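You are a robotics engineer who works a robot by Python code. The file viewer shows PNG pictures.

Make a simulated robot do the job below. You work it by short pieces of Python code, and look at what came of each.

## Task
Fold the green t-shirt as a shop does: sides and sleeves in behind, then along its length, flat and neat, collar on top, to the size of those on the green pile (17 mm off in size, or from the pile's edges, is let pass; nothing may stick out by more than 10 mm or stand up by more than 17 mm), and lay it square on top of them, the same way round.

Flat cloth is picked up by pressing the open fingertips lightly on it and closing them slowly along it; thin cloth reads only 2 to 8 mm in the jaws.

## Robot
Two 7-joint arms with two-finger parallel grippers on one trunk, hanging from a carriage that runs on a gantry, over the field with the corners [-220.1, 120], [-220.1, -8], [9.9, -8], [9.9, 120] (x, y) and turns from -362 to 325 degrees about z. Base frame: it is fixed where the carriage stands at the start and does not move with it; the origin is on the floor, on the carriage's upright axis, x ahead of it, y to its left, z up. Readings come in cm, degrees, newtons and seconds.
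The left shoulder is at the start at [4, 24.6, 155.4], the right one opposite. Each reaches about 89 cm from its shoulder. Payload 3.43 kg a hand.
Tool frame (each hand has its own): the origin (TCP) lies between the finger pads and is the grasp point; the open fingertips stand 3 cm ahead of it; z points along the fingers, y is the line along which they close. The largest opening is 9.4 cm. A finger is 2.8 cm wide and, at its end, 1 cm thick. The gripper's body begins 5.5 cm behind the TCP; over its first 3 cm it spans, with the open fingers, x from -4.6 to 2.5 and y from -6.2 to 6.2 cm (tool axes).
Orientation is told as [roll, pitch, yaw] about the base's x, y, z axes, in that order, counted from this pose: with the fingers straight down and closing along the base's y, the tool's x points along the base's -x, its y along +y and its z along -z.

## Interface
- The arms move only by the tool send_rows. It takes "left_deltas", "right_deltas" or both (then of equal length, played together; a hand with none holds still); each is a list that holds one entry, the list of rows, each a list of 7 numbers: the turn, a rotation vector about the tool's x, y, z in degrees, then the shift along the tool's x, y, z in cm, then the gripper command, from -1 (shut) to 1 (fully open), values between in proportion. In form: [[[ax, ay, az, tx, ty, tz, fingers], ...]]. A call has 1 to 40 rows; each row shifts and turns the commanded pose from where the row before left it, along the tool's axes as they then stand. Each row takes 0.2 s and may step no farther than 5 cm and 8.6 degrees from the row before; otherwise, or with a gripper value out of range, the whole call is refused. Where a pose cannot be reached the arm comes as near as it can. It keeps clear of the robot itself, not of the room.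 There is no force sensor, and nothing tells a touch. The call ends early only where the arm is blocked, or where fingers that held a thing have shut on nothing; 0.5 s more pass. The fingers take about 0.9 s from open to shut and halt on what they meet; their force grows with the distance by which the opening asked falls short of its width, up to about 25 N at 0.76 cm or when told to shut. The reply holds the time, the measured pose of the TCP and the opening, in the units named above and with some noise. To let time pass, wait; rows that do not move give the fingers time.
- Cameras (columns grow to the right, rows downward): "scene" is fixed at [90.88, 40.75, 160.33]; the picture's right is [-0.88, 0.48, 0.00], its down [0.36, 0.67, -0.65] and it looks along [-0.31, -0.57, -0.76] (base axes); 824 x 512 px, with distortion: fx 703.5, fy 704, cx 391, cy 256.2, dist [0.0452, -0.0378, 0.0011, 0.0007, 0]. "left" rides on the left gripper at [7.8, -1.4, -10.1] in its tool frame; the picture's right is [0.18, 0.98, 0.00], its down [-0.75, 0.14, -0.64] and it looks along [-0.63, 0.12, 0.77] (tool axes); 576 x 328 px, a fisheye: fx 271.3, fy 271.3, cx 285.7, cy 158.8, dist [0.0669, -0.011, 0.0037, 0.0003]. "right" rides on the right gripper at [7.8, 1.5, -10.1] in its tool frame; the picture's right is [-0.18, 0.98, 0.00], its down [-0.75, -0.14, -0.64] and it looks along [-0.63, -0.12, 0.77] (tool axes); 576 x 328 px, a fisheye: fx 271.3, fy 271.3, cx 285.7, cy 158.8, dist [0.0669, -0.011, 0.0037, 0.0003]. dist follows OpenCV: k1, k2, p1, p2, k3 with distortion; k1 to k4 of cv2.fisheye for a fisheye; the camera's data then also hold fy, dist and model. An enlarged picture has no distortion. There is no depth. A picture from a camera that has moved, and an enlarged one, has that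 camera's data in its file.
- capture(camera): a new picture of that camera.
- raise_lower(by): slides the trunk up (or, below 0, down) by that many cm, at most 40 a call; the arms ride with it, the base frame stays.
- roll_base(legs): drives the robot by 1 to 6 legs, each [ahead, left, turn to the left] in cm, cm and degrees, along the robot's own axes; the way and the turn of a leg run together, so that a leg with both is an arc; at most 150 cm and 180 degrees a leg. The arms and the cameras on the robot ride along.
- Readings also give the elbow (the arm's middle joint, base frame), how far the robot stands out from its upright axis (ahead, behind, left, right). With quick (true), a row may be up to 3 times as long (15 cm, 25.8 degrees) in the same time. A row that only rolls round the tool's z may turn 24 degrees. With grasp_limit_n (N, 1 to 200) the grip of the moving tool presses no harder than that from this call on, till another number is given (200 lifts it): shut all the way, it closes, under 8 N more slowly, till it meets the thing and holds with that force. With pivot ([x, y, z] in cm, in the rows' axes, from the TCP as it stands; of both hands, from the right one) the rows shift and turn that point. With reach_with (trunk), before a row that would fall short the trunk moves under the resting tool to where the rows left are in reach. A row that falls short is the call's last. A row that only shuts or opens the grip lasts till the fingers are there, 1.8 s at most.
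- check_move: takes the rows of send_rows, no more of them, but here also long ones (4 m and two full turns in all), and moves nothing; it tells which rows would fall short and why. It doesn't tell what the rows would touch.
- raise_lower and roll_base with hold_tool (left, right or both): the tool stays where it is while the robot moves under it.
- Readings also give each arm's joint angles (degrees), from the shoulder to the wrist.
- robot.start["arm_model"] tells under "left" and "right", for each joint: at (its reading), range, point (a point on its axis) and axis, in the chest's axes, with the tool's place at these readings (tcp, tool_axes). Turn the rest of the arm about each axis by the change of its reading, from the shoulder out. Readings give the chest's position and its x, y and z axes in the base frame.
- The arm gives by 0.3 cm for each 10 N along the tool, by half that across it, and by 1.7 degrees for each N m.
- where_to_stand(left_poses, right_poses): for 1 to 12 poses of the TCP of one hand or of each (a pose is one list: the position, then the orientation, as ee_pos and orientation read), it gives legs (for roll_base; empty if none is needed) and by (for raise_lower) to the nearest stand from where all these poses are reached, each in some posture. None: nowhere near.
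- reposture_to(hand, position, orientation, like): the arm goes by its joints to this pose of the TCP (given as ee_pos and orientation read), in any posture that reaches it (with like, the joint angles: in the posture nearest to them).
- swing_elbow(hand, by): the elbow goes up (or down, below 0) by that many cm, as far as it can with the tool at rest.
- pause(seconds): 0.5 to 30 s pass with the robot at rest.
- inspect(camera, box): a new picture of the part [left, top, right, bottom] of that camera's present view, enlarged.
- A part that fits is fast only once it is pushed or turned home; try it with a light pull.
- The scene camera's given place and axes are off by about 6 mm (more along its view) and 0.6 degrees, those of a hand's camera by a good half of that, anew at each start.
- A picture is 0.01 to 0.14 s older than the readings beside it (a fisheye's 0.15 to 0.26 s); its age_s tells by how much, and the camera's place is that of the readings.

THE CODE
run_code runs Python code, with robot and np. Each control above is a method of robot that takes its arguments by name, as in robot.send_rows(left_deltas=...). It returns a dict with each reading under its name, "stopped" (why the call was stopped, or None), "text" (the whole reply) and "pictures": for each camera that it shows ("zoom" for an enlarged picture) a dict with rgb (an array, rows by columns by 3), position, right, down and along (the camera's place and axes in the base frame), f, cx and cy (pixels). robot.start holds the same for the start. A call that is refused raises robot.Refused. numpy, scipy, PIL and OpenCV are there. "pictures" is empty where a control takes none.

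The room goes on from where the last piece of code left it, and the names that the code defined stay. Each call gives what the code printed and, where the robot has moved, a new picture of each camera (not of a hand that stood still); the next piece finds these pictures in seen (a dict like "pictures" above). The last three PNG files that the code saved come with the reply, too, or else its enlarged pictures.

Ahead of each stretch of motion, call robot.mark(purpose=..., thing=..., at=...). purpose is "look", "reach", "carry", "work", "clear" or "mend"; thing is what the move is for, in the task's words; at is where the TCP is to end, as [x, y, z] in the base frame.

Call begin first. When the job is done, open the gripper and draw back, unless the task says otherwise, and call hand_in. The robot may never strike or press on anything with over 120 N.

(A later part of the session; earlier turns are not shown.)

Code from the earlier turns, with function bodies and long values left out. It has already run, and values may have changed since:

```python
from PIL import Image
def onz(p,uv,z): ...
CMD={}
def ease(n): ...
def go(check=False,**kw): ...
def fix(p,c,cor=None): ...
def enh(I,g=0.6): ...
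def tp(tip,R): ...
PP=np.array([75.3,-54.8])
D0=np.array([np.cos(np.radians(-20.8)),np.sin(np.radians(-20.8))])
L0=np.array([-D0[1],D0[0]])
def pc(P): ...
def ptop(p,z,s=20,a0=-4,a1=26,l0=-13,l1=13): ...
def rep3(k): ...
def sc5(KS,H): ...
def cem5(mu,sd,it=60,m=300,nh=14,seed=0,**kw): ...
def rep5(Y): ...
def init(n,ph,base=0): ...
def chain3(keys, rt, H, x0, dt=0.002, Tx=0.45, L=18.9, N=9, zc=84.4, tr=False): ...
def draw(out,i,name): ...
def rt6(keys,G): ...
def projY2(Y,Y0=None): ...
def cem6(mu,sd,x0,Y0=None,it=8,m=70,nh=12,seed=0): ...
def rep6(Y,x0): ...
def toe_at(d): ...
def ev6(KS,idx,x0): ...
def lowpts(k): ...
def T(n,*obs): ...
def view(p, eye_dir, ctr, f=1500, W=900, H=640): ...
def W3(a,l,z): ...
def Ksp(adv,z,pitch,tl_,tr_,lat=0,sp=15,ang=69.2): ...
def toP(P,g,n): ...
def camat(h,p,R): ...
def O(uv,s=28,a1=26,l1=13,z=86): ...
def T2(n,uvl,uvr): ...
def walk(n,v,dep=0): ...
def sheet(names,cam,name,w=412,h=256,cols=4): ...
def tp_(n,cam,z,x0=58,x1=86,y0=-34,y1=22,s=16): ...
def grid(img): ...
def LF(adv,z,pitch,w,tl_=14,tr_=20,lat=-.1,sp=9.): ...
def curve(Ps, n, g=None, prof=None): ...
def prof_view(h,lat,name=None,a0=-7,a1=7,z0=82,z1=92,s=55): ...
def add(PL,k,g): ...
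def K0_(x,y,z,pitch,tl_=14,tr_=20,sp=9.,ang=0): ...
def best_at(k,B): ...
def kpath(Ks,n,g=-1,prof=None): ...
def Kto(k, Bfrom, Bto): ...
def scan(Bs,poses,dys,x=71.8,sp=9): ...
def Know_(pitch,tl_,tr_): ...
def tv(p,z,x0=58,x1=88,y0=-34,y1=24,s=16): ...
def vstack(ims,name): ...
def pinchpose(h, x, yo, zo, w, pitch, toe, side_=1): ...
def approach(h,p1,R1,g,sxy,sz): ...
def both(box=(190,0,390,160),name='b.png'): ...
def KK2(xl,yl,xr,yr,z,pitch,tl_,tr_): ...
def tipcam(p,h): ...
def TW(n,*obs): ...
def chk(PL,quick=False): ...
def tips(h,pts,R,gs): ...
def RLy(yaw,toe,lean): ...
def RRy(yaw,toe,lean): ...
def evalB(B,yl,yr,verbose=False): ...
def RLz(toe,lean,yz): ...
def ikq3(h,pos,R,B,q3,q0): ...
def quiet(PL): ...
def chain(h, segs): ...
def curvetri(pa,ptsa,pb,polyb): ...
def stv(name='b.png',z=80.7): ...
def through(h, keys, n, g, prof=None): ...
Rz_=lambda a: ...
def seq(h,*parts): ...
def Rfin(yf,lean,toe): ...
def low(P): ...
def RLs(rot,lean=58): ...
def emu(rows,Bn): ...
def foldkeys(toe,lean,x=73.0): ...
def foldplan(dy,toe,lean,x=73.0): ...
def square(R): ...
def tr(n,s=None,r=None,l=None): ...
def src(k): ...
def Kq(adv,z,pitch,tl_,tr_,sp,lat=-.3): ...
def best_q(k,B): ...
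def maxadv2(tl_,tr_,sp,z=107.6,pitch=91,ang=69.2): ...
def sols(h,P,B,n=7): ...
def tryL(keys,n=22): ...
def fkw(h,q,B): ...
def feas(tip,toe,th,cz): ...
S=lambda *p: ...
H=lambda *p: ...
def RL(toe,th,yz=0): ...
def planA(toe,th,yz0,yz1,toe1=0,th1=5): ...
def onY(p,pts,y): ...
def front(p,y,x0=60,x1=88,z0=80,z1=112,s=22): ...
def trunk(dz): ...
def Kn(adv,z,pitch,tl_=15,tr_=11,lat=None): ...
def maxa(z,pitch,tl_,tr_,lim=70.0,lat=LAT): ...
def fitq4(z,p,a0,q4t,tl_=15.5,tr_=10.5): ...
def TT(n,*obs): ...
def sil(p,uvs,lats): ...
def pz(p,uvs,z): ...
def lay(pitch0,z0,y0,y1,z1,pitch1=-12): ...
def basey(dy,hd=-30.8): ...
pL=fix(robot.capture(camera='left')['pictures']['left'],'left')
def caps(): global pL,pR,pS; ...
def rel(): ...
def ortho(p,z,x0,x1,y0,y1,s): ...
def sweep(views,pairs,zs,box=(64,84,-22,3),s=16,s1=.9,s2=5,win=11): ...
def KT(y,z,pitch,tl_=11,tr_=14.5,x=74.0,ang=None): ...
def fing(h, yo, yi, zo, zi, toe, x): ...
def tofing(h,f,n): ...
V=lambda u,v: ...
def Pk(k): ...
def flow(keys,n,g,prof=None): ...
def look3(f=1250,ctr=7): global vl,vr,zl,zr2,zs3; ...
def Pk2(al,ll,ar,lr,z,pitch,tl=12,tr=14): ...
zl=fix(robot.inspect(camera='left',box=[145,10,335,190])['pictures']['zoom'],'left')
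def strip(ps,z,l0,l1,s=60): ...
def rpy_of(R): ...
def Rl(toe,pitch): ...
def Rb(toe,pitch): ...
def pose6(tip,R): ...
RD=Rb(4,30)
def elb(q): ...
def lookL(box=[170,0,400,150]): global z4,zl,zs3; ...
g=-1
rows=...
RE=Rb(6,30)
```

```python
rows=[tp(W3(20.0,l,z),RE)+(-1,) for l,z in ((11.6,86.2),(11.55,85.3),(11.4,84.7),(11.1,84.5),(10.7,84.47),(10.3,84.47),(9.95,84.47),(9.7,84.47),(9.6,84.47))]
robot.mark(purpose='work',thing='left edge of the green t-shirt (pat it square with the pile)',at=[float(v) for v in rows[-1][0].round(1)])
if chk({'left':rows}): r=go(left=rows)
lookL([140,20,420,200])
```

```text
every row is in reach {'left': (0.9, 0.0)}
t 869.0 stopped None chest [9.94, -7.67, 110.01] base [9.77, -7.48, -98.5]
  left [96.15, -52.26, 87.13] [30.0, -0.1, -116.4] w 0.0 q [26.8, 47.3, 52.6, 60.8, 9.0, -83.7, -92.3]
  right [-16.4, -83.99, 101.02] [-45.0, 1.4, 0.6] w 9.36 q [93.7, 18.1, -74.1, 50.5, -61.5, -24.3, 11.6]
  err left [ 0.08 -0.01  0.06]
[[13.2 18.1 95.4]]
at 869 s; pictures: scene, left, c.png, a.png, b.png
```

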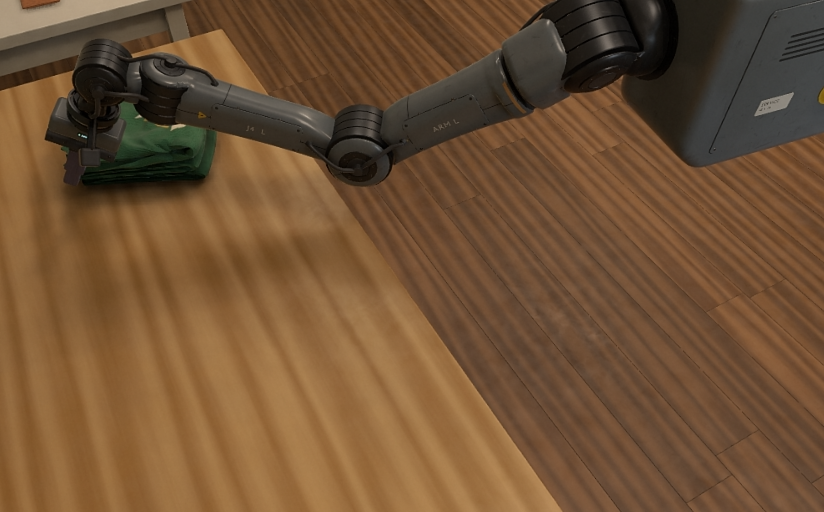

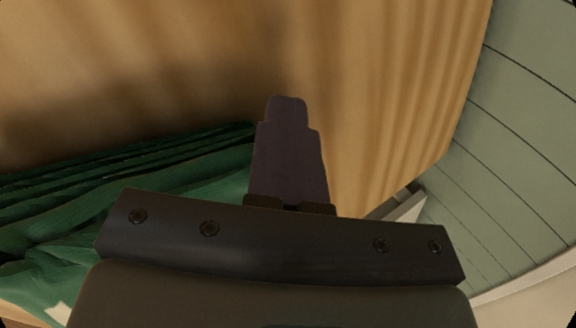

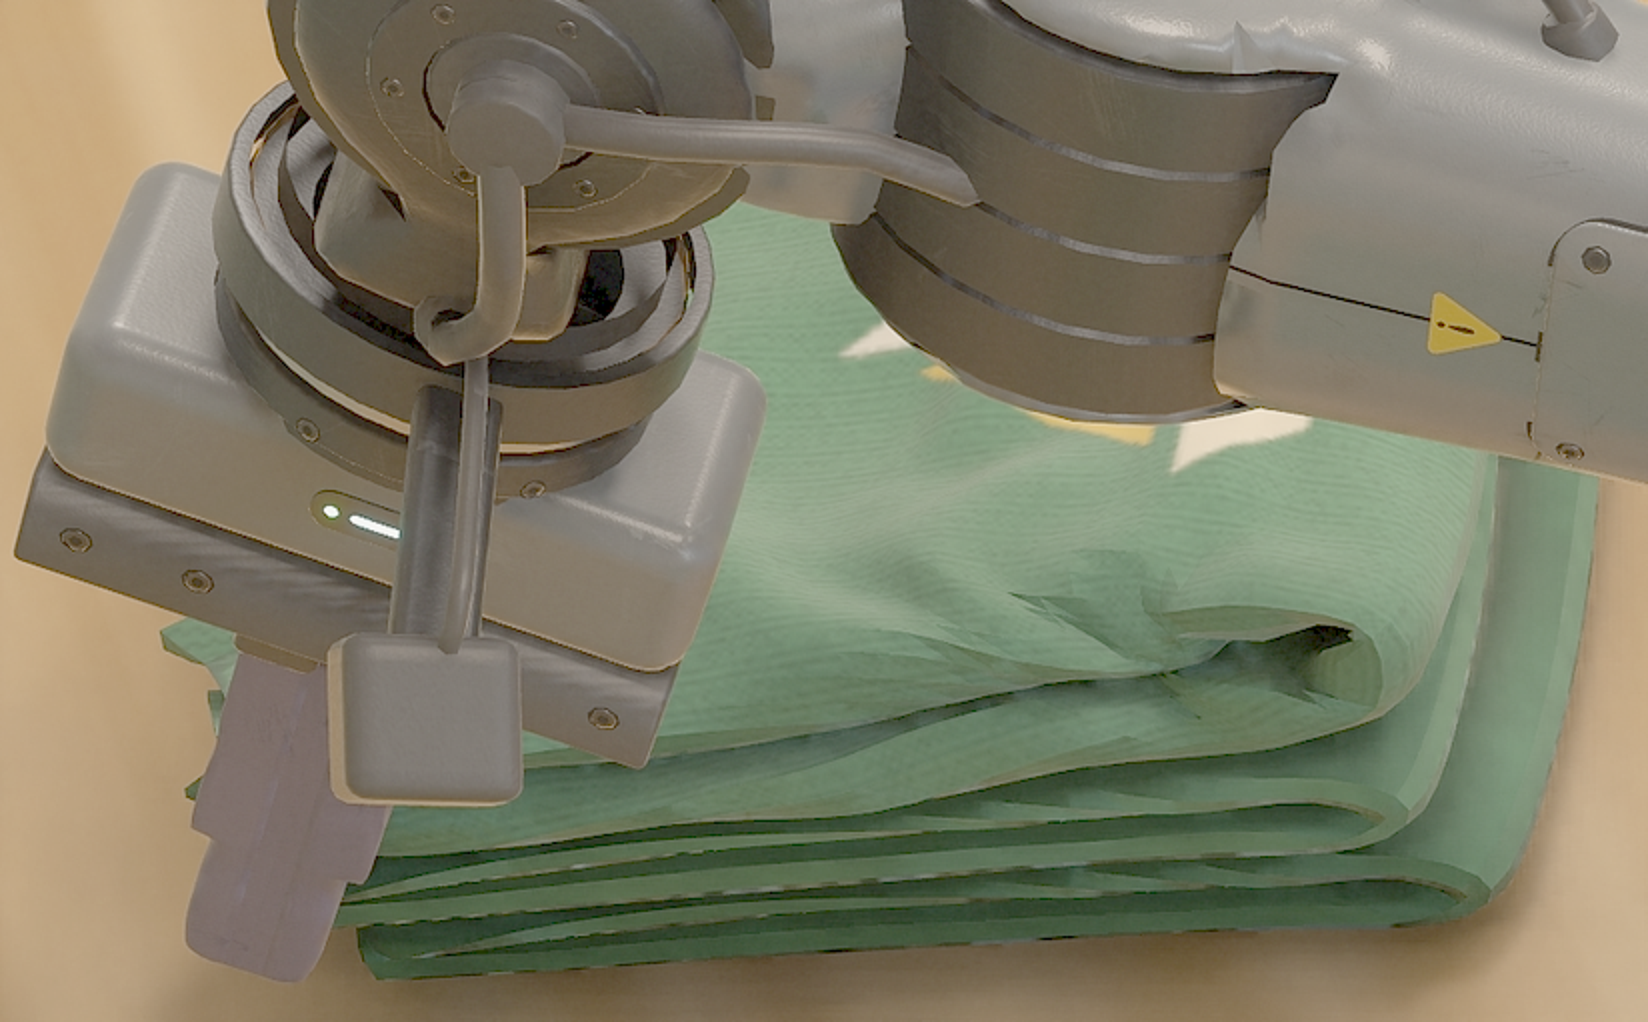

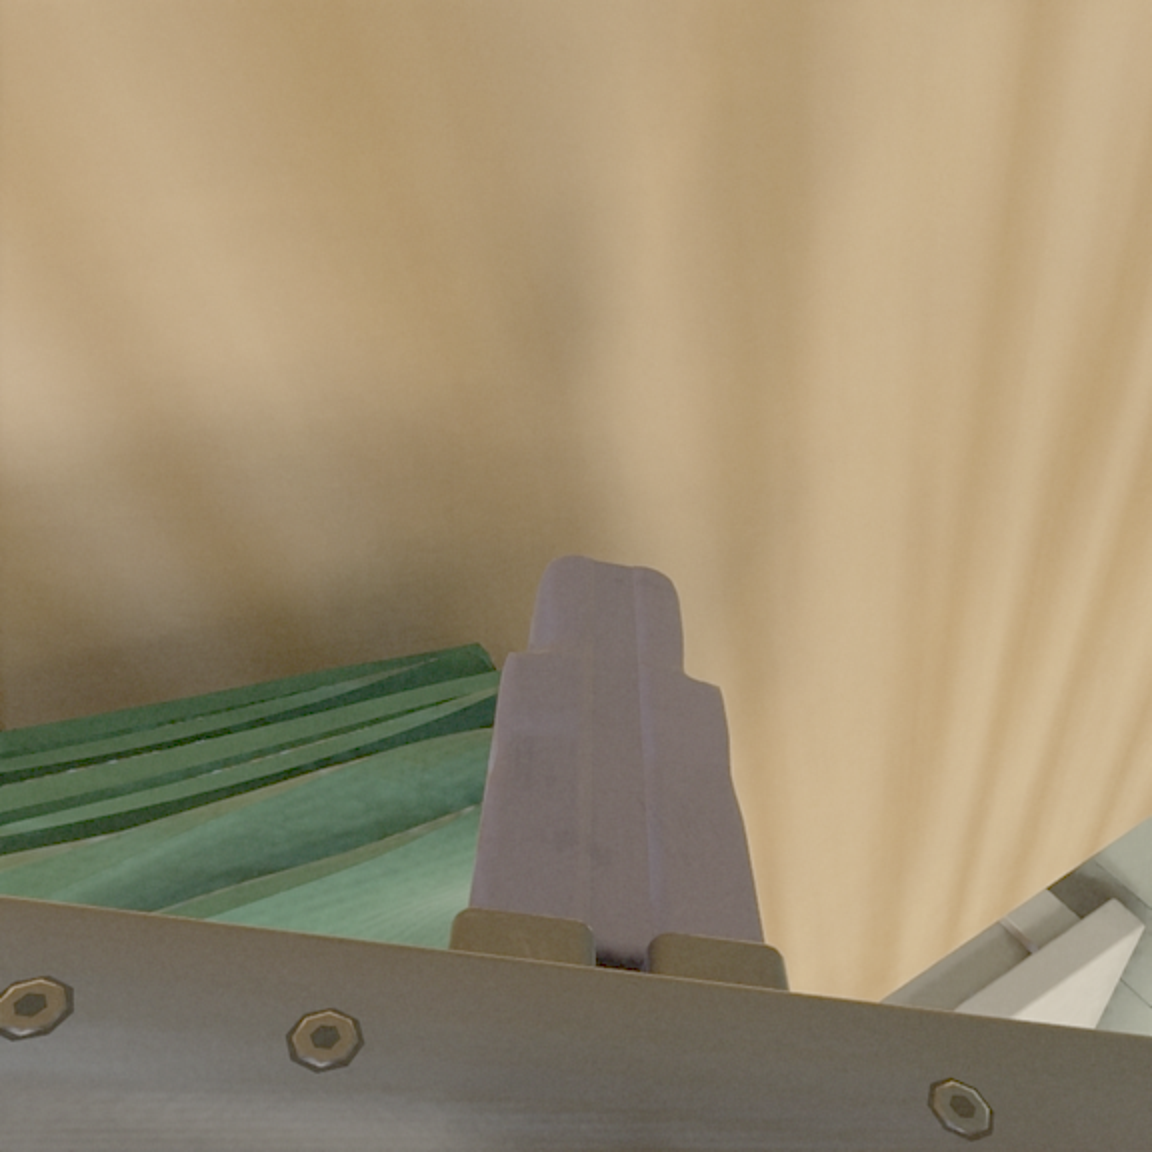

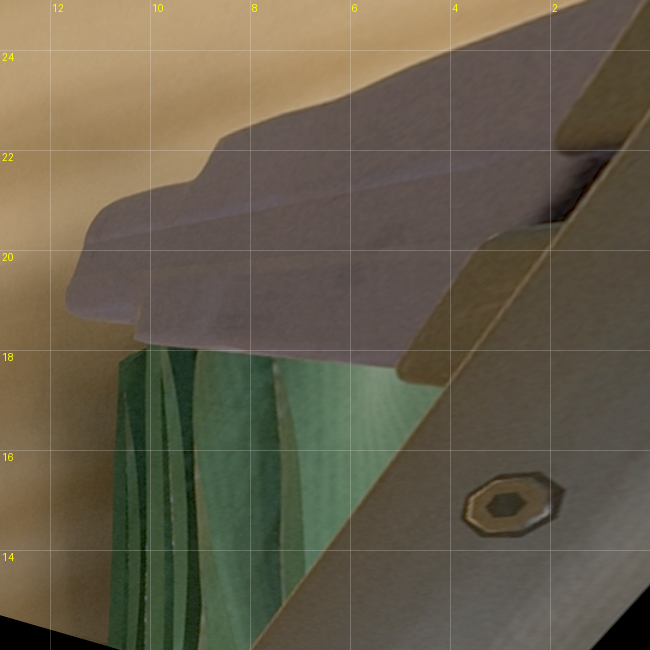

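```python
rows=[tp(W3(20.0,l,z),RE)+(-1,) for l,z in ((9.8,84.5),(10.3,84.65),(10.8,85.2),(11.0,86.4))]
cm=CMD['left']; CMD['left']=rows[-1][:2]
rows+=through('left',[(W3(20.3,9.8,90),Rb(6,33)),(W3(21,3,92.5),Rb(6,38)),(W3(21.5,-4.5,93),Rb(6,41))],11,-1,prof=np.sin(np.linspace(0,np.pi/2,12)[1:]))
CMD['left']=cm
robot.mark(purpose='reach',thing='right shoulder of the green t-shirt',at=[float(v) for v in rows[-1][0].round(1)])
if chk({'left':rows}): r=go(left=rows)
print(r['left_elbow'])
zs3=fix(robot.inspect(camera='scene',box=[45,80,220,190])['pictures']['zoom'],'scene'); enh(Image.fromarray(zs3['rgb']),0.42).resize((1648,1022),Image.BICUBIC).save('c.png')
caps(); ptop(pL,86,s=30,a0=-3,a1=26).save('b.png'); print(pc(pL['position']))
enh(Image.fromarray(pL['rgb']),.45).resize((1440,820),Image.BICUBIC).save('a.png')
```

```text
every row is in reach {'left': (2.6, 2.0)}
t 872.3 stopped None chest [9.91, -7.7, 110.01] base [9.77, -7.48, -98.5]
  left [92.08, -65.82, 95.27] [40.8, 0.1, -116.6] w 0.0 q [45.2, 49.5, 24.3, 52.7, 14.3, -76.3, -82.3]
  right [-16.43, -84.02, 101.05] [-45.0, 1.4, 0.6] w 9.36 q [93.7, 18.1, -74.1, 50.5, -61.5, -24.3, 11.6]
  err left [ 0.04 -0.07  0.01]
[57.61, -35.8, 97.2]
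[[ 12.8   4.1 102.3]]
at 872 s; pictures: scene, left, c.png, b.png, a.png
```

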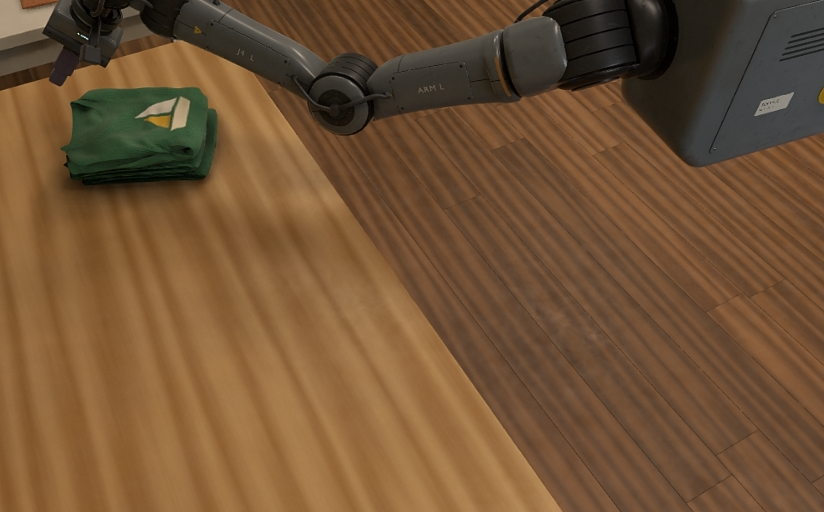

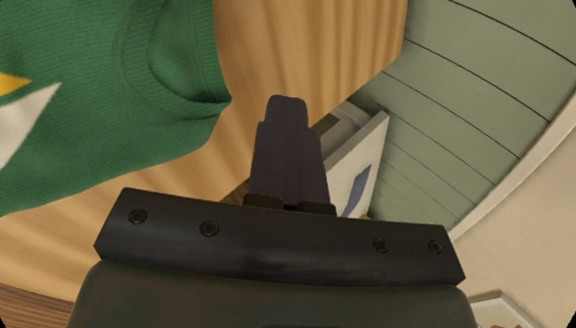

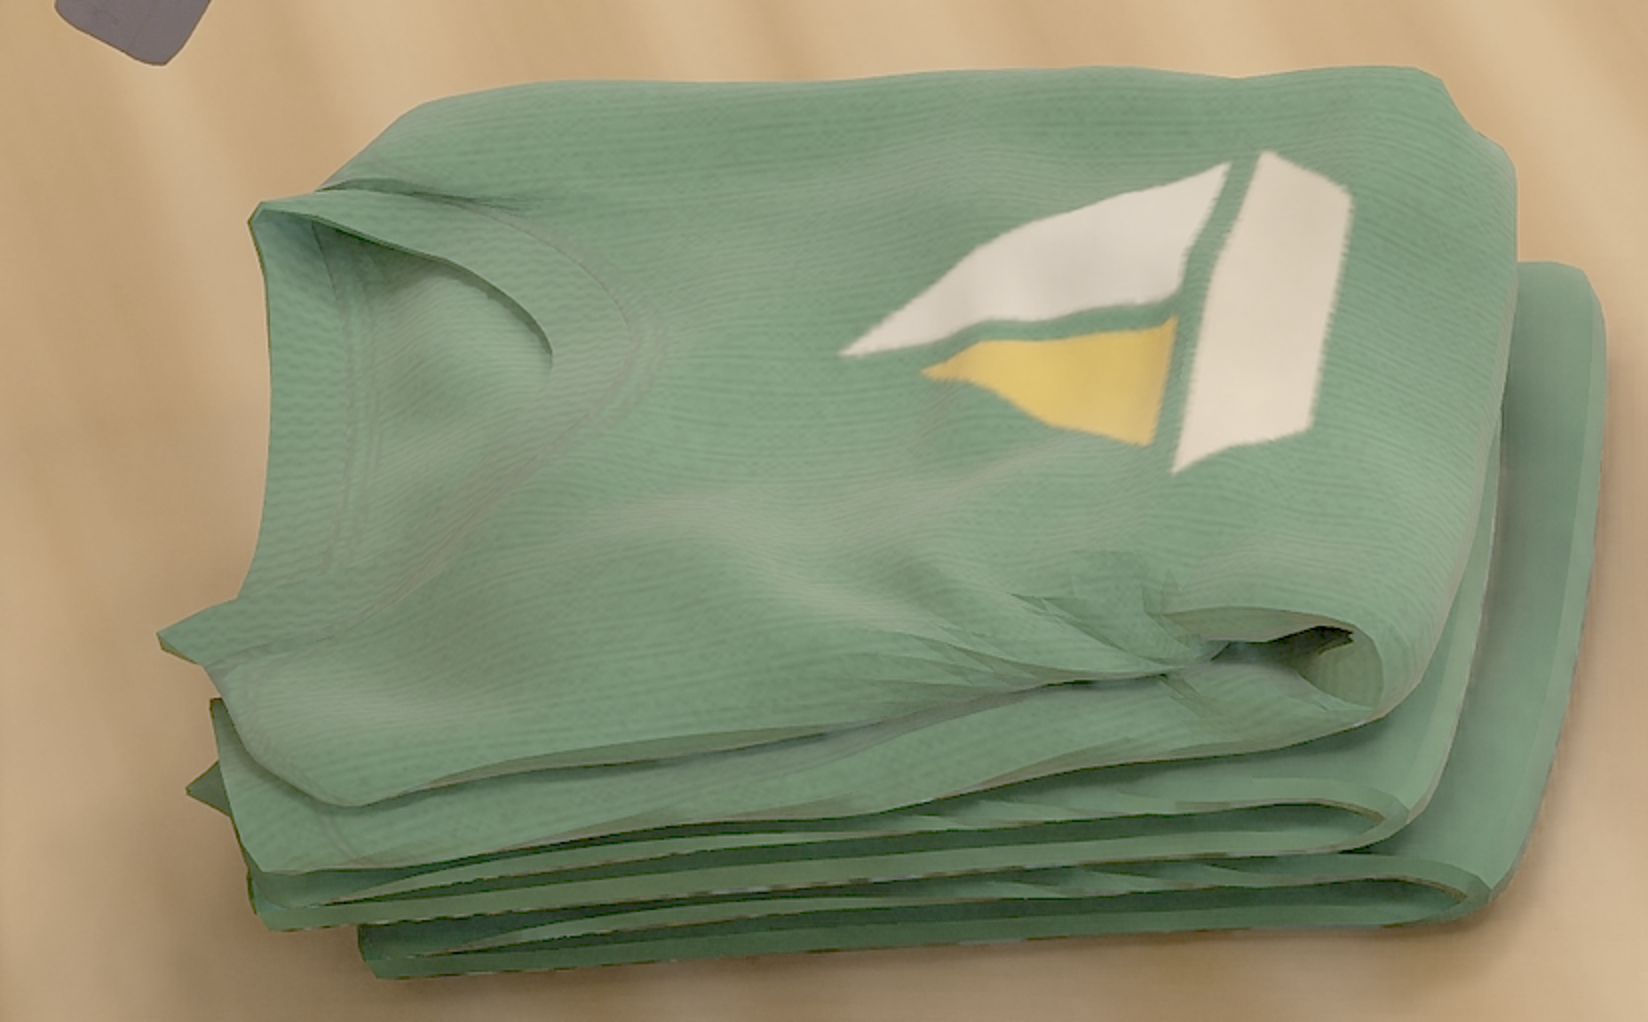

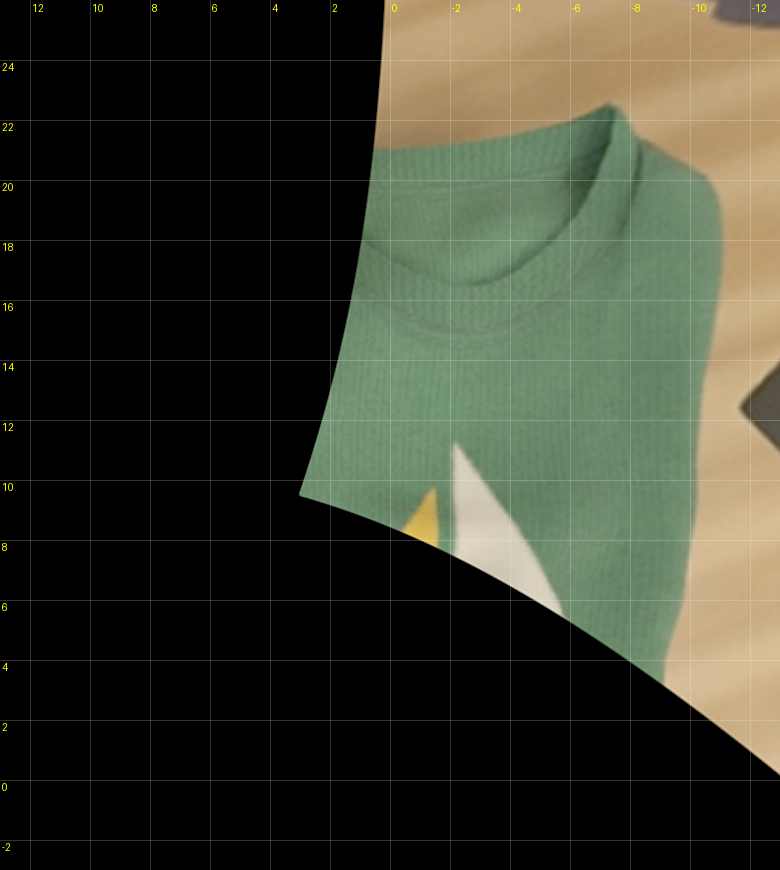

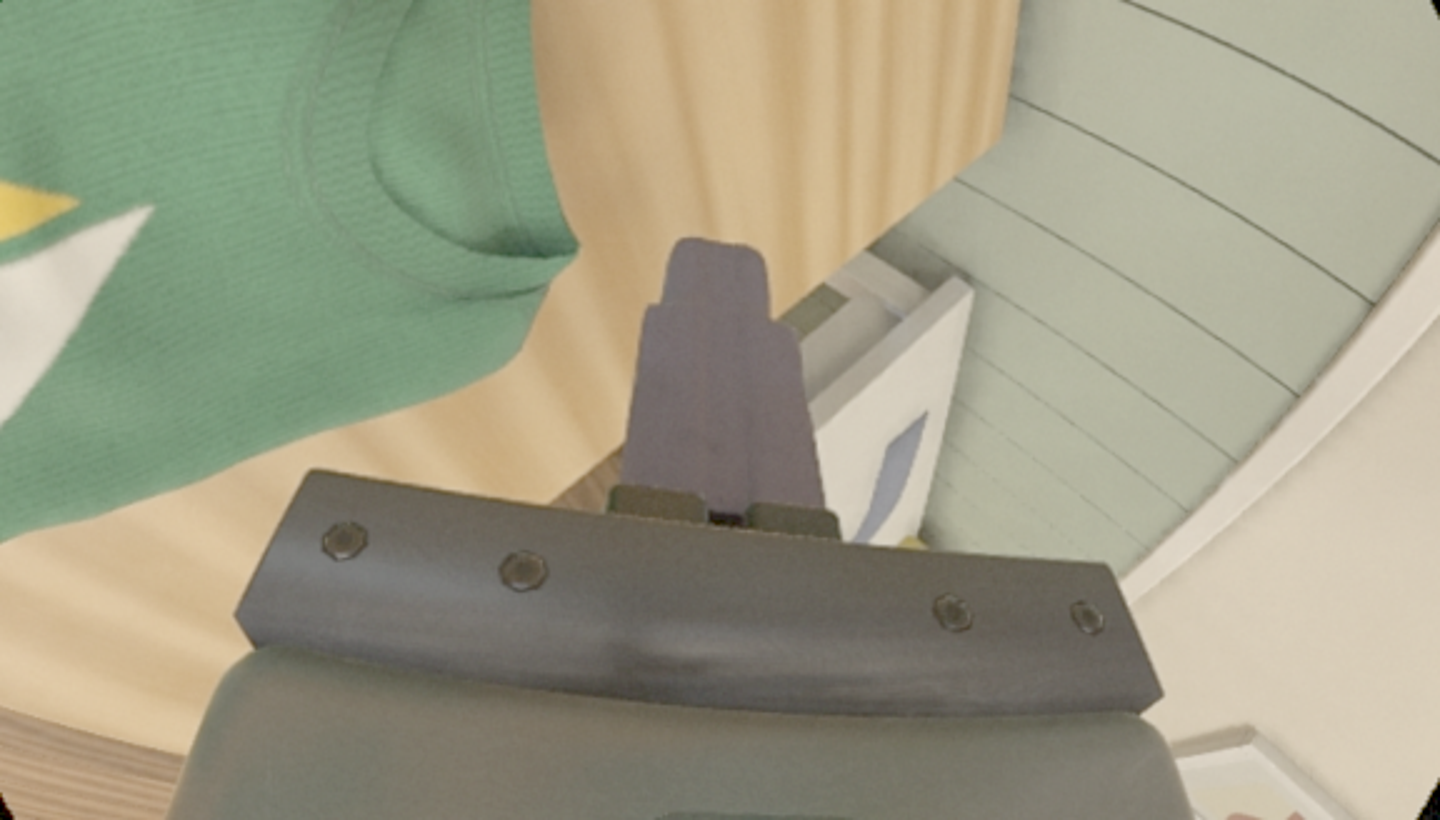

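```python
RF=Rb(6,40)
rows=through('left',[(W3(20.4,-10.3,91.3),RF),(W3(19.3,-12.8,88.3),RF),(W3(19.0,-12.95,86.3),RF)],10,-1,prof=np.r_[ease(12)[:9],1])
rows+=[tp(W3(19.0,l,z),RF)+(-1,) for l,z in ((-12.8,85.7),(-12.45,85.5),(-12.0,85.5),(-11.55,85.5),(-11.15,85.5),(-10.9,85.5),(-10.8,85.5))]
for p,R,g in rows: print(pc(p+3*R[:,2])[0],end=' ')
robot.mark(purpose='work',thing='right shoulder of the green t-shirt (pat it square with the pile)',at=[float(v) for v in rows[-1][0].round(1)])
if chk({'left':rows}): r=go(left=rows)
zs3=fix(robot.inspect(camera='scene',box=[45,80,220,190])['pictures']['zoom'],'scene'); enh(Image.fromarray(zs3['rgb']),0.42).resize((1648,1022),Image.BICUBIC).save('c.png')
caps(); print(pc(pL['position']))
enh(Image.fromarray(pL['rgb']),.45).resize((1440,820),Image.BICUBIC).save('a.png')
```

```text
[21.5 -4.8 92.9] [21.3 -5.7 92.8] [21.2 -6.8 92.6] [21.  -8.  92.3] [20.7 -9.1 91.9] [ 20.4 -10.2  91.4] [ 20.1 -11.2  90.6] [ 19.7 -12.1  89.7] [ 19.4 -12.7  88.7] [ 19.  -12.9  86.3] [ 19.  -12.8  85.7] [ 19.  -12.5  85.5] [ 19.  -12.   85.5] [ 19.  -11.5  85.5] [ 19.  -11.2  85.5] [ 19.  -10.9  85.5] [ 19.  -10.8  85.5] every row is in reach {'left': (2.4, 0.2)}
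t 876.1 stopped None chest [9.91, -7.69, 109.97] base [9.76, -7.48, -98.5]
  left [87.5, -70.77, 87.84] [39.8, 0.1, -116.6] w 0.0 q [45.9, 43.6, 18.7, 46.7, 17.8, -69.5, -78.1]
  right [-16.44, -84.01, 101.04] [-45.0, 1.4, 0.6] w 9.36 q [93.7, 18.1, -74.1, 50.5, -61.6, -24.3, 11.6]
  err left [-0.01  0.    0.04]
[[10.4 -2.1 95. ]]
at 876 s; pictures: scene, left, c.png, a.png
```

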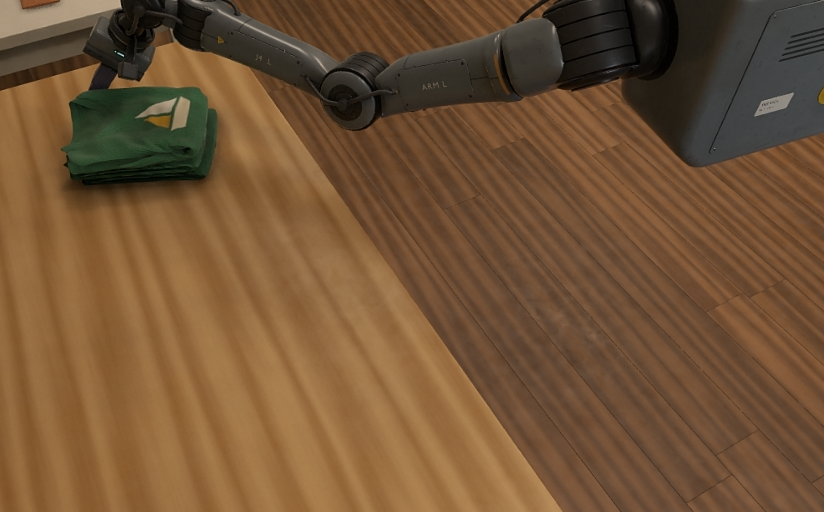

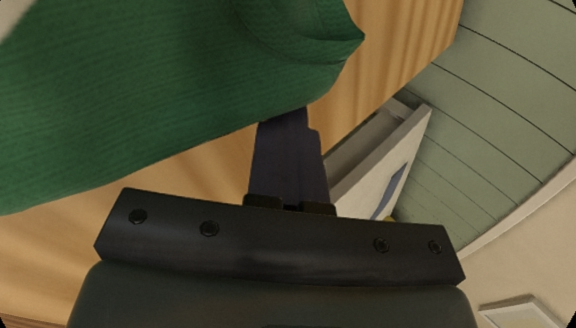

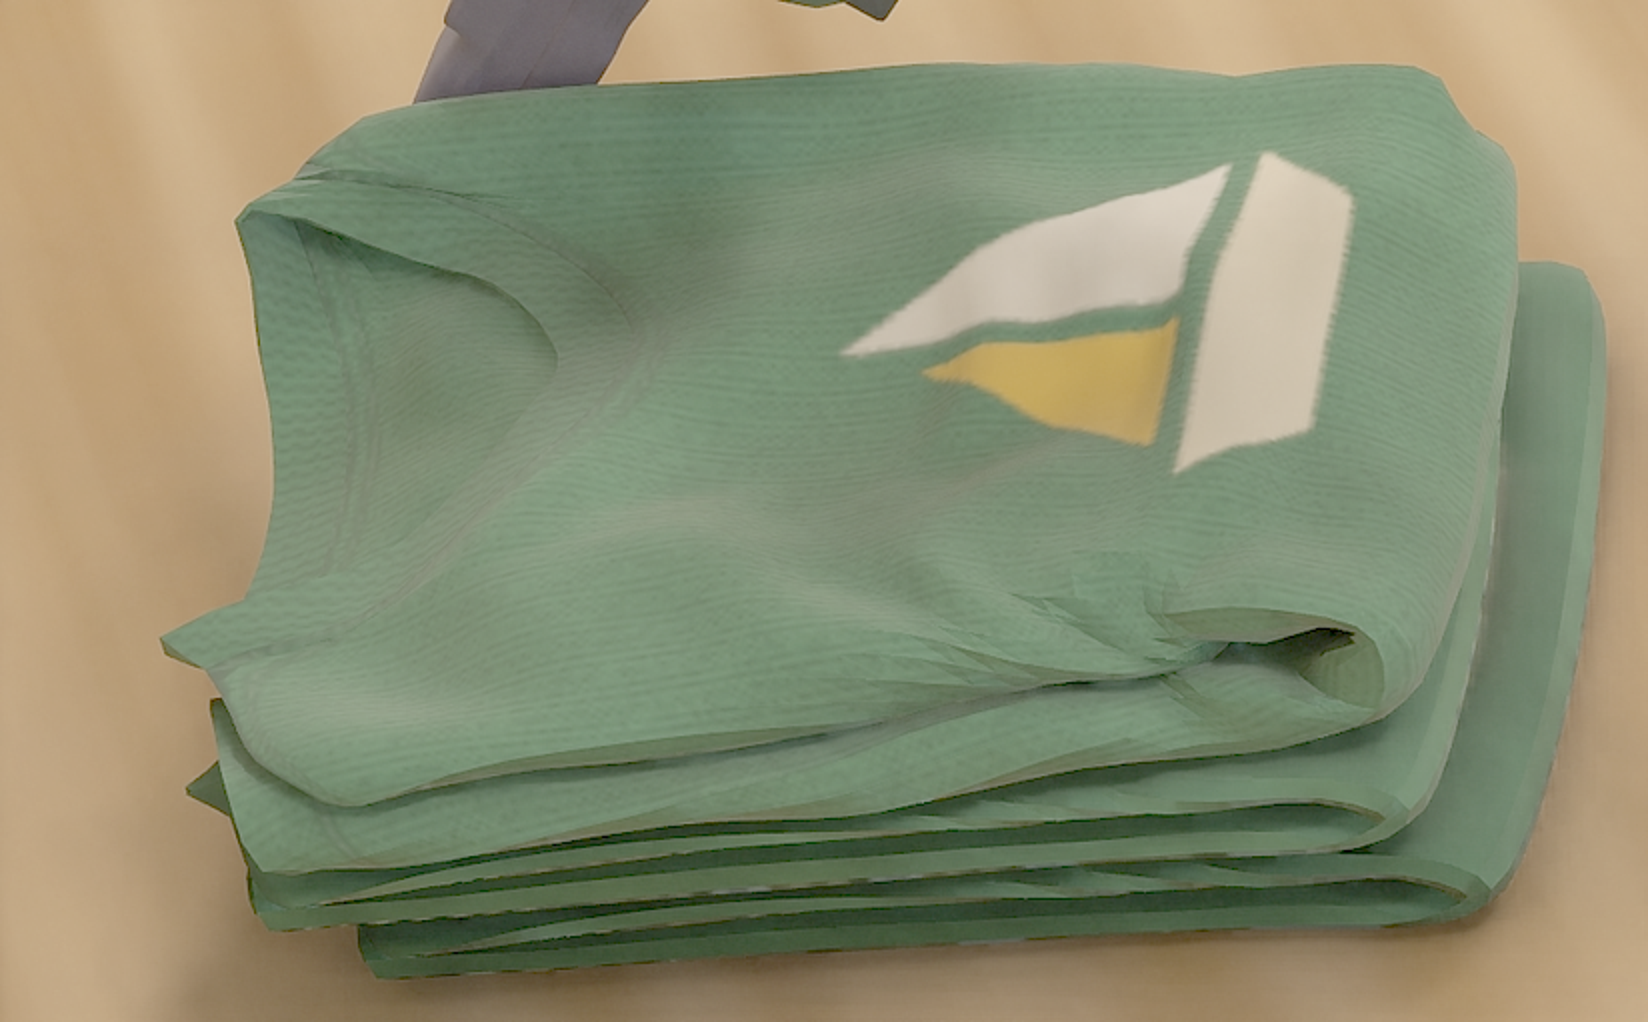

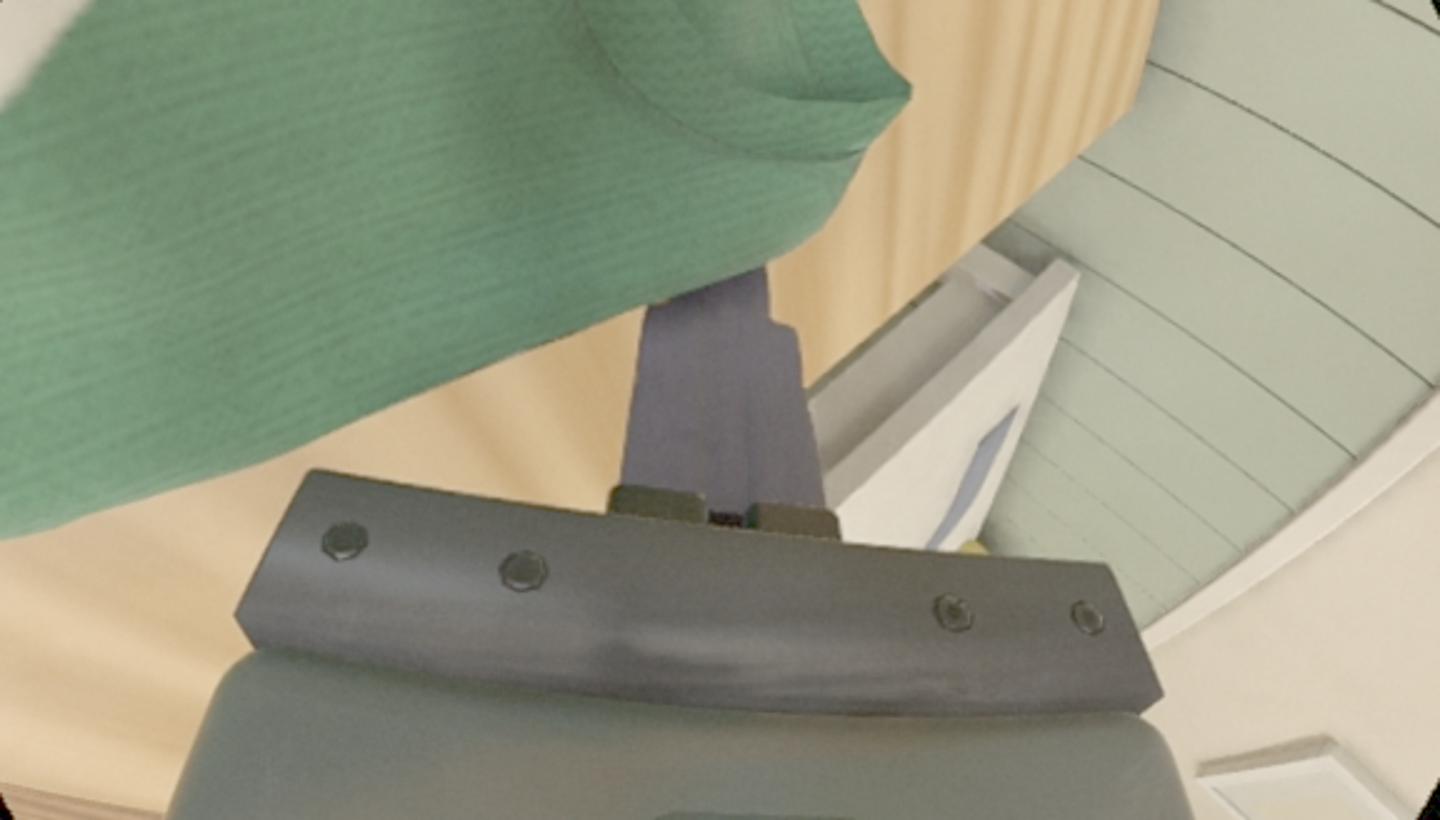

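```python
rows=[tp(W3(a,l,z),RF)+(-1,) for a,l,z in ((19,-11.05,85.5),(19,-11.6,85.55),(19,-12.3,85.9),(19.1,-12.7,86.9),(19.2,-12.6,88.4),(19.4,-12.0,89.7),(19.5,-11.4,90.4),(19.5,-11.1,90.6))]
robot.mark(purpose='clear',thing='right shoulder of the green t-shirt',at=[float(v) for v in rows[-1][0].round(1)])
if chk({'left':rows}): r=go(left=rows)
zs3=fix(robot.inspect(camera='scene',box=[45,80,220,190])['pictures']['zoom'],'scene'); enh(Image.fromarray(zs3['rgb']),0.42).resize((1648,1022),Image.BICUBIC).save('c.png')
caps(); print(pc(pL['position']))
ptop(pL,86.5,s=50,a0=8,a1=25,l0=-14,l1=-1).save('b.png')
enh(Image.fromarray(pL['rgb']),.45).resize((1440,820),Image.BICUBIC).save('a.png')
```

```text
every row is in reach {'left': (1.5, 0.0)}
t 878.2 stopped None chest [9.9, -7.69, 109.97] base [9.76, -7.48, -98.5]
  left [87.84, -71.25, 92.92] [39.8, 0.1, -116.6] w 0.0 q [51.7, 46.2, 14.2, 45.8, 16.9, -73.6, -77.9]
  right [-16.45, -84.01, 101.04] [-45.0, 1.4, 0.6] w 9.36 q [93.7, 18.1, -74.1, 50.5, -61.6, -24.3, 11.6]
  err left [-0.03 -0.02  0.02]
[[ 10.9  -2.5 100. ]]
at 878 s; pictures: scene, left, c.png, b.png, a.png
```

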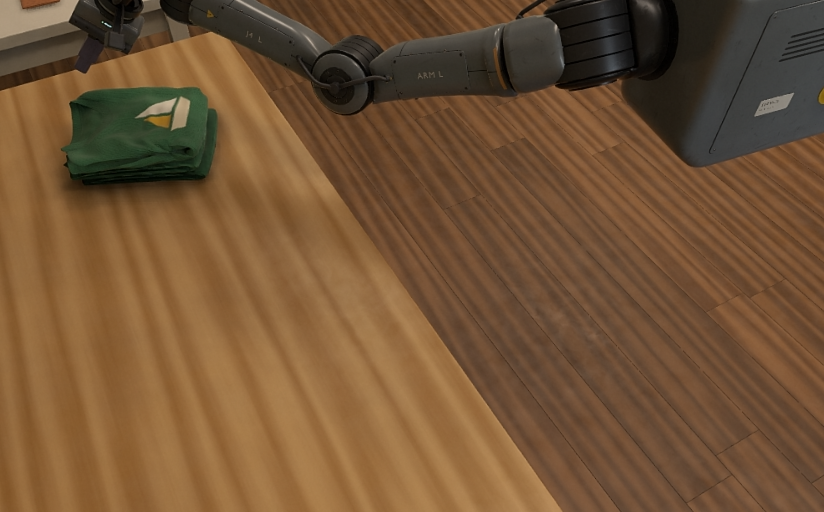

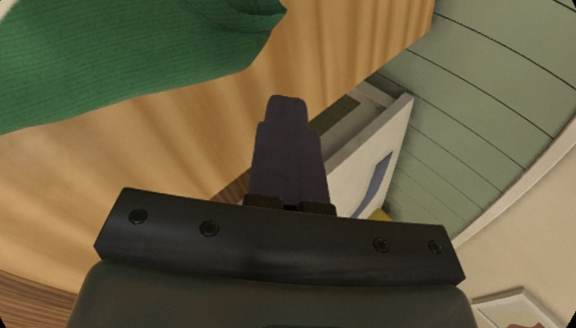

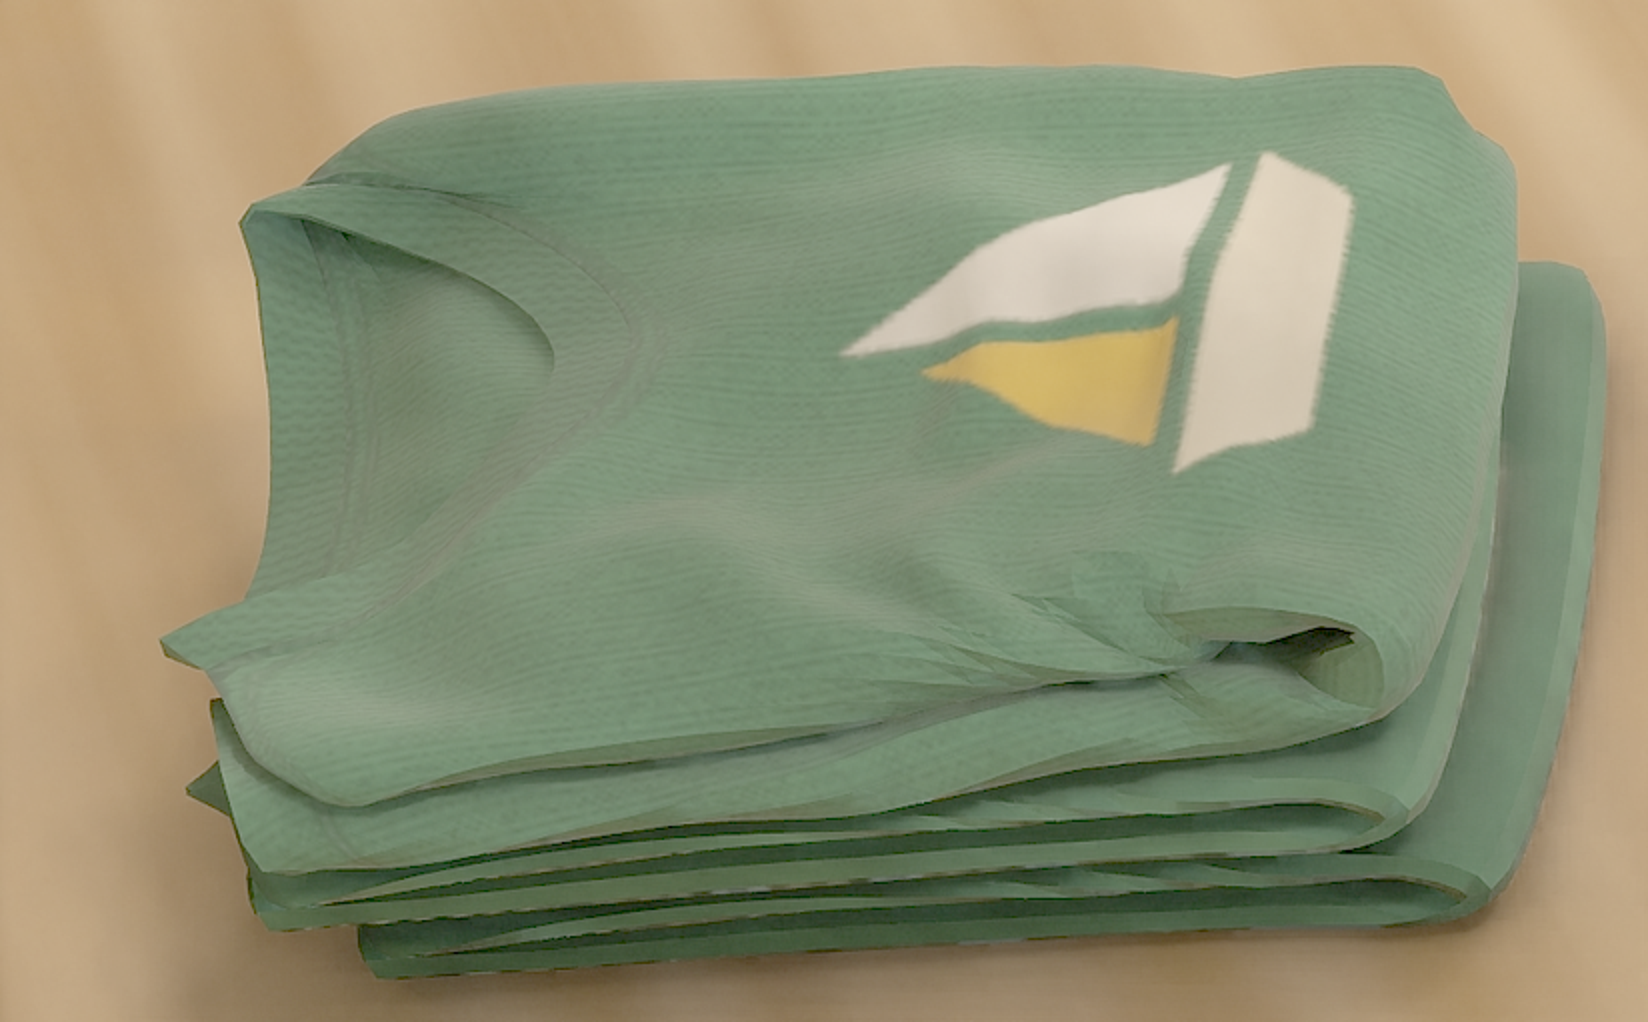

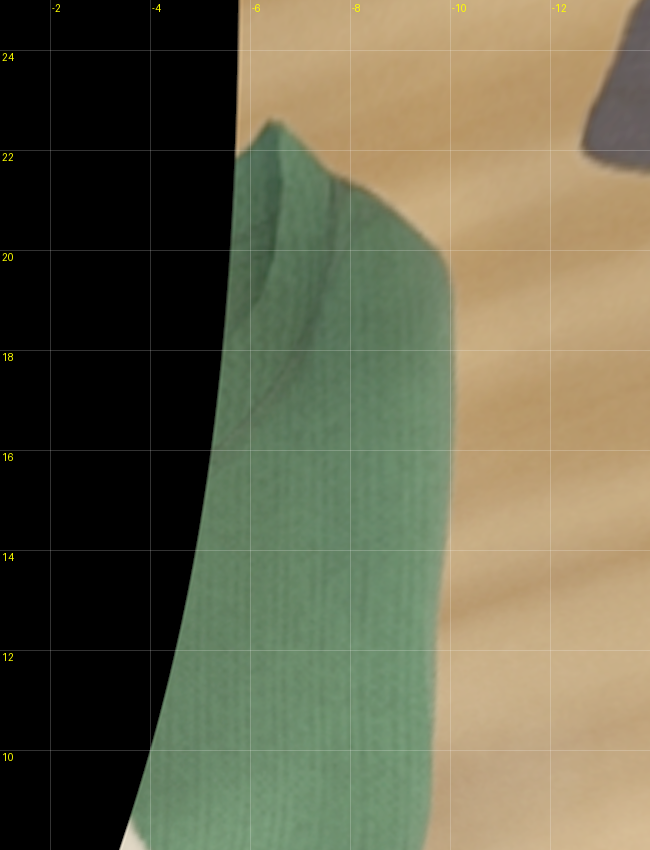

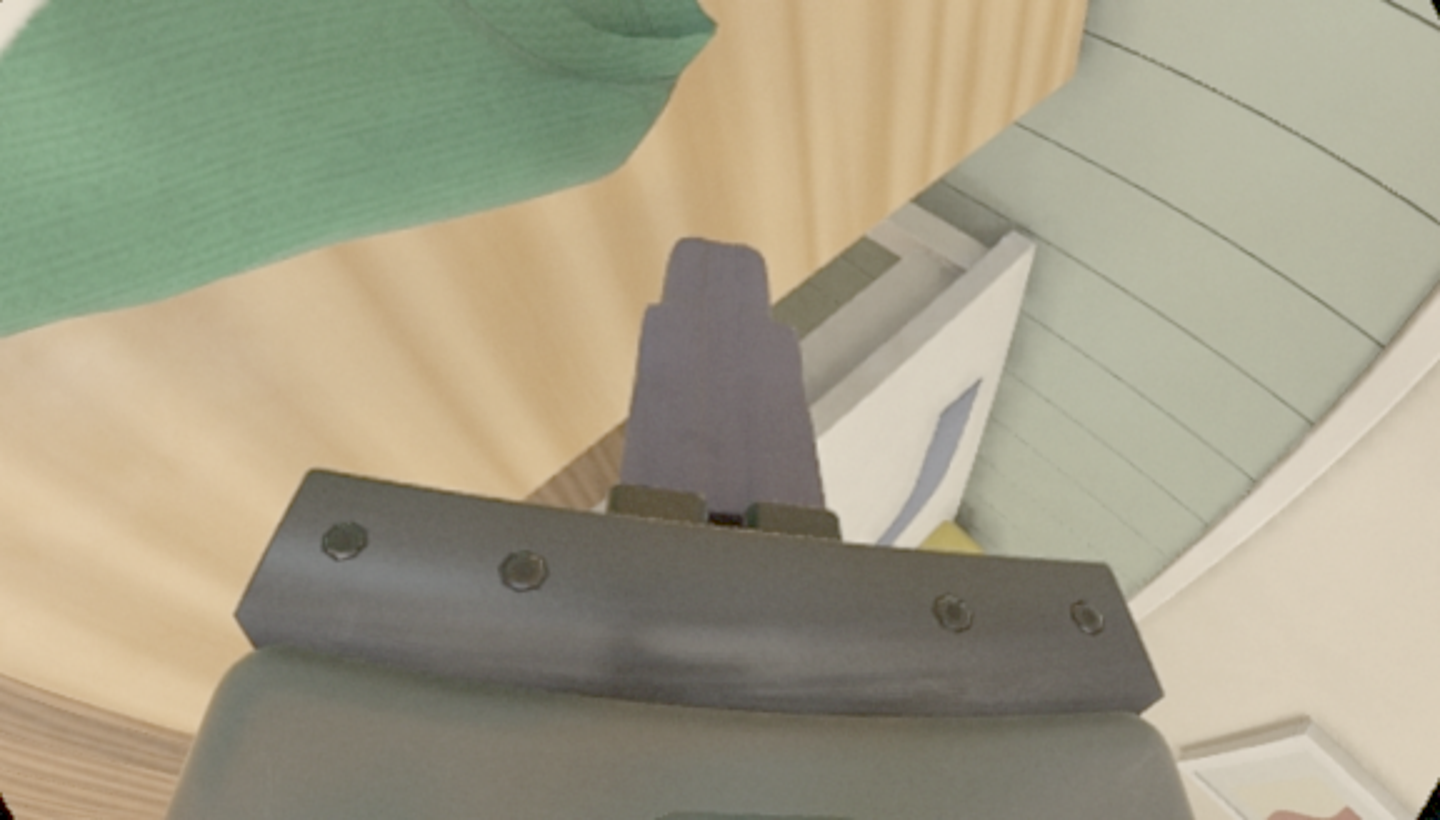

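```python
Q=lambda u,v:(u/2.5,v/2.5)
TT('neck R',(zs3,H(249,208)),(pL,Q(718,25)))
TT('neck base R',(zs3,H(305,183)),(pL,Q(682,72)))
TT('shoulder R',(zs3,H(385,119)),(pL,Q(622,167)))
TT('collar seam',(zs3,H(480,195)),(pL,Q(560,68)))
for z in (86.5,87,87.5): print(z,'sil R',pz(zs3,[H(385,119),H(470,95),H(580,84),H(800,79),H(950,66),H(1110,65),H(1410,67)],z))
# rigid motion of the pile's top shirt
A0=np.array([pz(zs3,[H(178,824)],84.0)[0],pz(zs3,[H(272,961)],82.5)[0],pz(zs3,[H(1418,812)],83.3)[0]])
A1=np.array([pz(zs3,[H(187,792)],84.0)[0],pz(zs3,[H(273,931)],82.5)[0],pz(zs3,[H(1408,810)],83.3)[0]])
def al(P): P=np.atleast_2d(P); return np.c_[(P[:,:2]-PP)@D0,(P[:,:2]-PP)@L0]
A0=np.vstack([al(onz(zs3,[H(*u)],z)) for u,z in (((178,824),84.0),((272,961),82.5),((1418,812),83.3))])
A1=np.vstack([al(onz(zs3,[H(*u)],z)) for u,z in (((187,792),84.0),((273,931),82.5),((1408,810),83.3))])
a0,a1=A0-A0.mean(0),A1-A1.mean(0); th=np.arctan2((a0[:,0]*a1[:,1]-a0[:,1]*a1[:,0]).sum(),(a0*a1).sum()); Rt2=np.array([[np.cos(th),-np.sin(th)],[np.sin(th),np.cos(th)]])
print(np.degrees(th),A0.round(2),A1.round(2))
def back(P): return ((np.atleast_2d(P)[:,:2]-A1.mean(0))@Rt2+A0.mean(0)).round(2)
print('R edge old frame',back([[19,-10.1],[16,-10.05],[12,-9.7]]))
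for z in (85.5,85.9,86.3): print(z,'L shoulder (old frame)',back(al(onz(zs3,[H(207,672),H(240,745),H(290,785),H(350,805)],z))).tolist())
for z in (84.6,84.8): print(z,'hem',back(al(onz(zs3,[H(262,870),H(211,702)],z))).tolist())
```

```text
neck R [21.6 -6.1 87.5] [0.1, 0.1]
neck base R [21.  -7.3 87.1] [0.13, 0.13]
shoulder R [ 20.1 -10.   86.3] [0.0, 0.0]
collar seam [18.  -7.  86.7] [0.09, 0.09]
86.5 sil R [[20.0, -9.7], [18.5, -10.2], [16.5, -10.3], [12.5, -9.8], [9.8, -9.8], [6.8, -9.4], [1.3, -8.5]]
87 sil R [[19.7, -9.0], [18.3, -9.5], [16.3, -9.5], [12.3, -9.1], [9.6, -9.1], [6.7, -8.7], [1.2, -7.8]]
87.5 sil R [[19.5, -8.3], [18.0, -8.8], [16.1, -8.8], [12.1, -8.4], [9.4, -8.4], [6.5, -8.0], [1.0, -7.1]]
-2.036937858940768 [[22.13  6.41]
 [20.78  8.44]
 [ 1.24  8.39]] [[22.1   5.6 ]
 [20.87  7.68]
 [ 1.41  8.32]]
R edge old frame [[19.53 -9.39]
 [16.53 -9.45]
 [12.52 -9.24]]
85.5 L shoulder (old frame) [[21.46, 5.08], [20.55, 7.04], [19.52, 8.15], [18.42, 8.77]]
85.9 L shoulder (old frame) [[21.23, 5.56], [20.33, 7.5], [19.3, 8.61], [18.21, 9.23]]
86.3 L shoulder (old frame) [[21.0, 6.03], [20.1, 7.97], [19.09, 9.07], [18.0, 9.69]]
84.6 hem [[20.1, 9.22], [21.75, 4.81]]
84.8 hem [[19.99, 9.45], [21.64, 5.04]]
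at 878 s; pictures: none, as the robot has not moved
```

```python
RD2=Rb(6,30)
rows=through('left',[(W3(19.0,-3,91.6),Rb(6,35)),(W3(18.2,3.6,90.6),Rb(6,31)),(W3(18.0,5.9,89.0),RD2)],11,-1)
robot.mark(purpose='reach',thing='left shoulder of the green t-shirt',at=[float(v) for v in rows[-1][0].round(1)])
if chk({'left':rows}): r=go(left=rows)
lookL([170,0,340,110])
ptop(zl,85.5,s=90,a0=14,a1=24,l0=3,l1=12).save('b.png')
```

```text
every row is in reach {'left': (2.0, 1.3)}
t 880.9 stopped None chest [9.92, -7.7, 109.97] base [9.77, -7.49, -98.5]
  left [92.89, -55.0, 91.68] [30.0, -0.1, -117.0] w 0.0 q [29.7, 47.6, 45.4, 66.2, 12.6, -90.7, -91.3]
  right [-16.43, -84.02, 101.04] [-45.0, 1.4, 0.6] w 9.36 q [93.7, 18.1, -74.1, 50.5, -61.6, -24.3, 11.6]
  err left [0.01 0.   0.08]
[[ 11.2  14.4 100. ]]
at 881 s; pictures: scene, left, c.png, a.png, b.png
```

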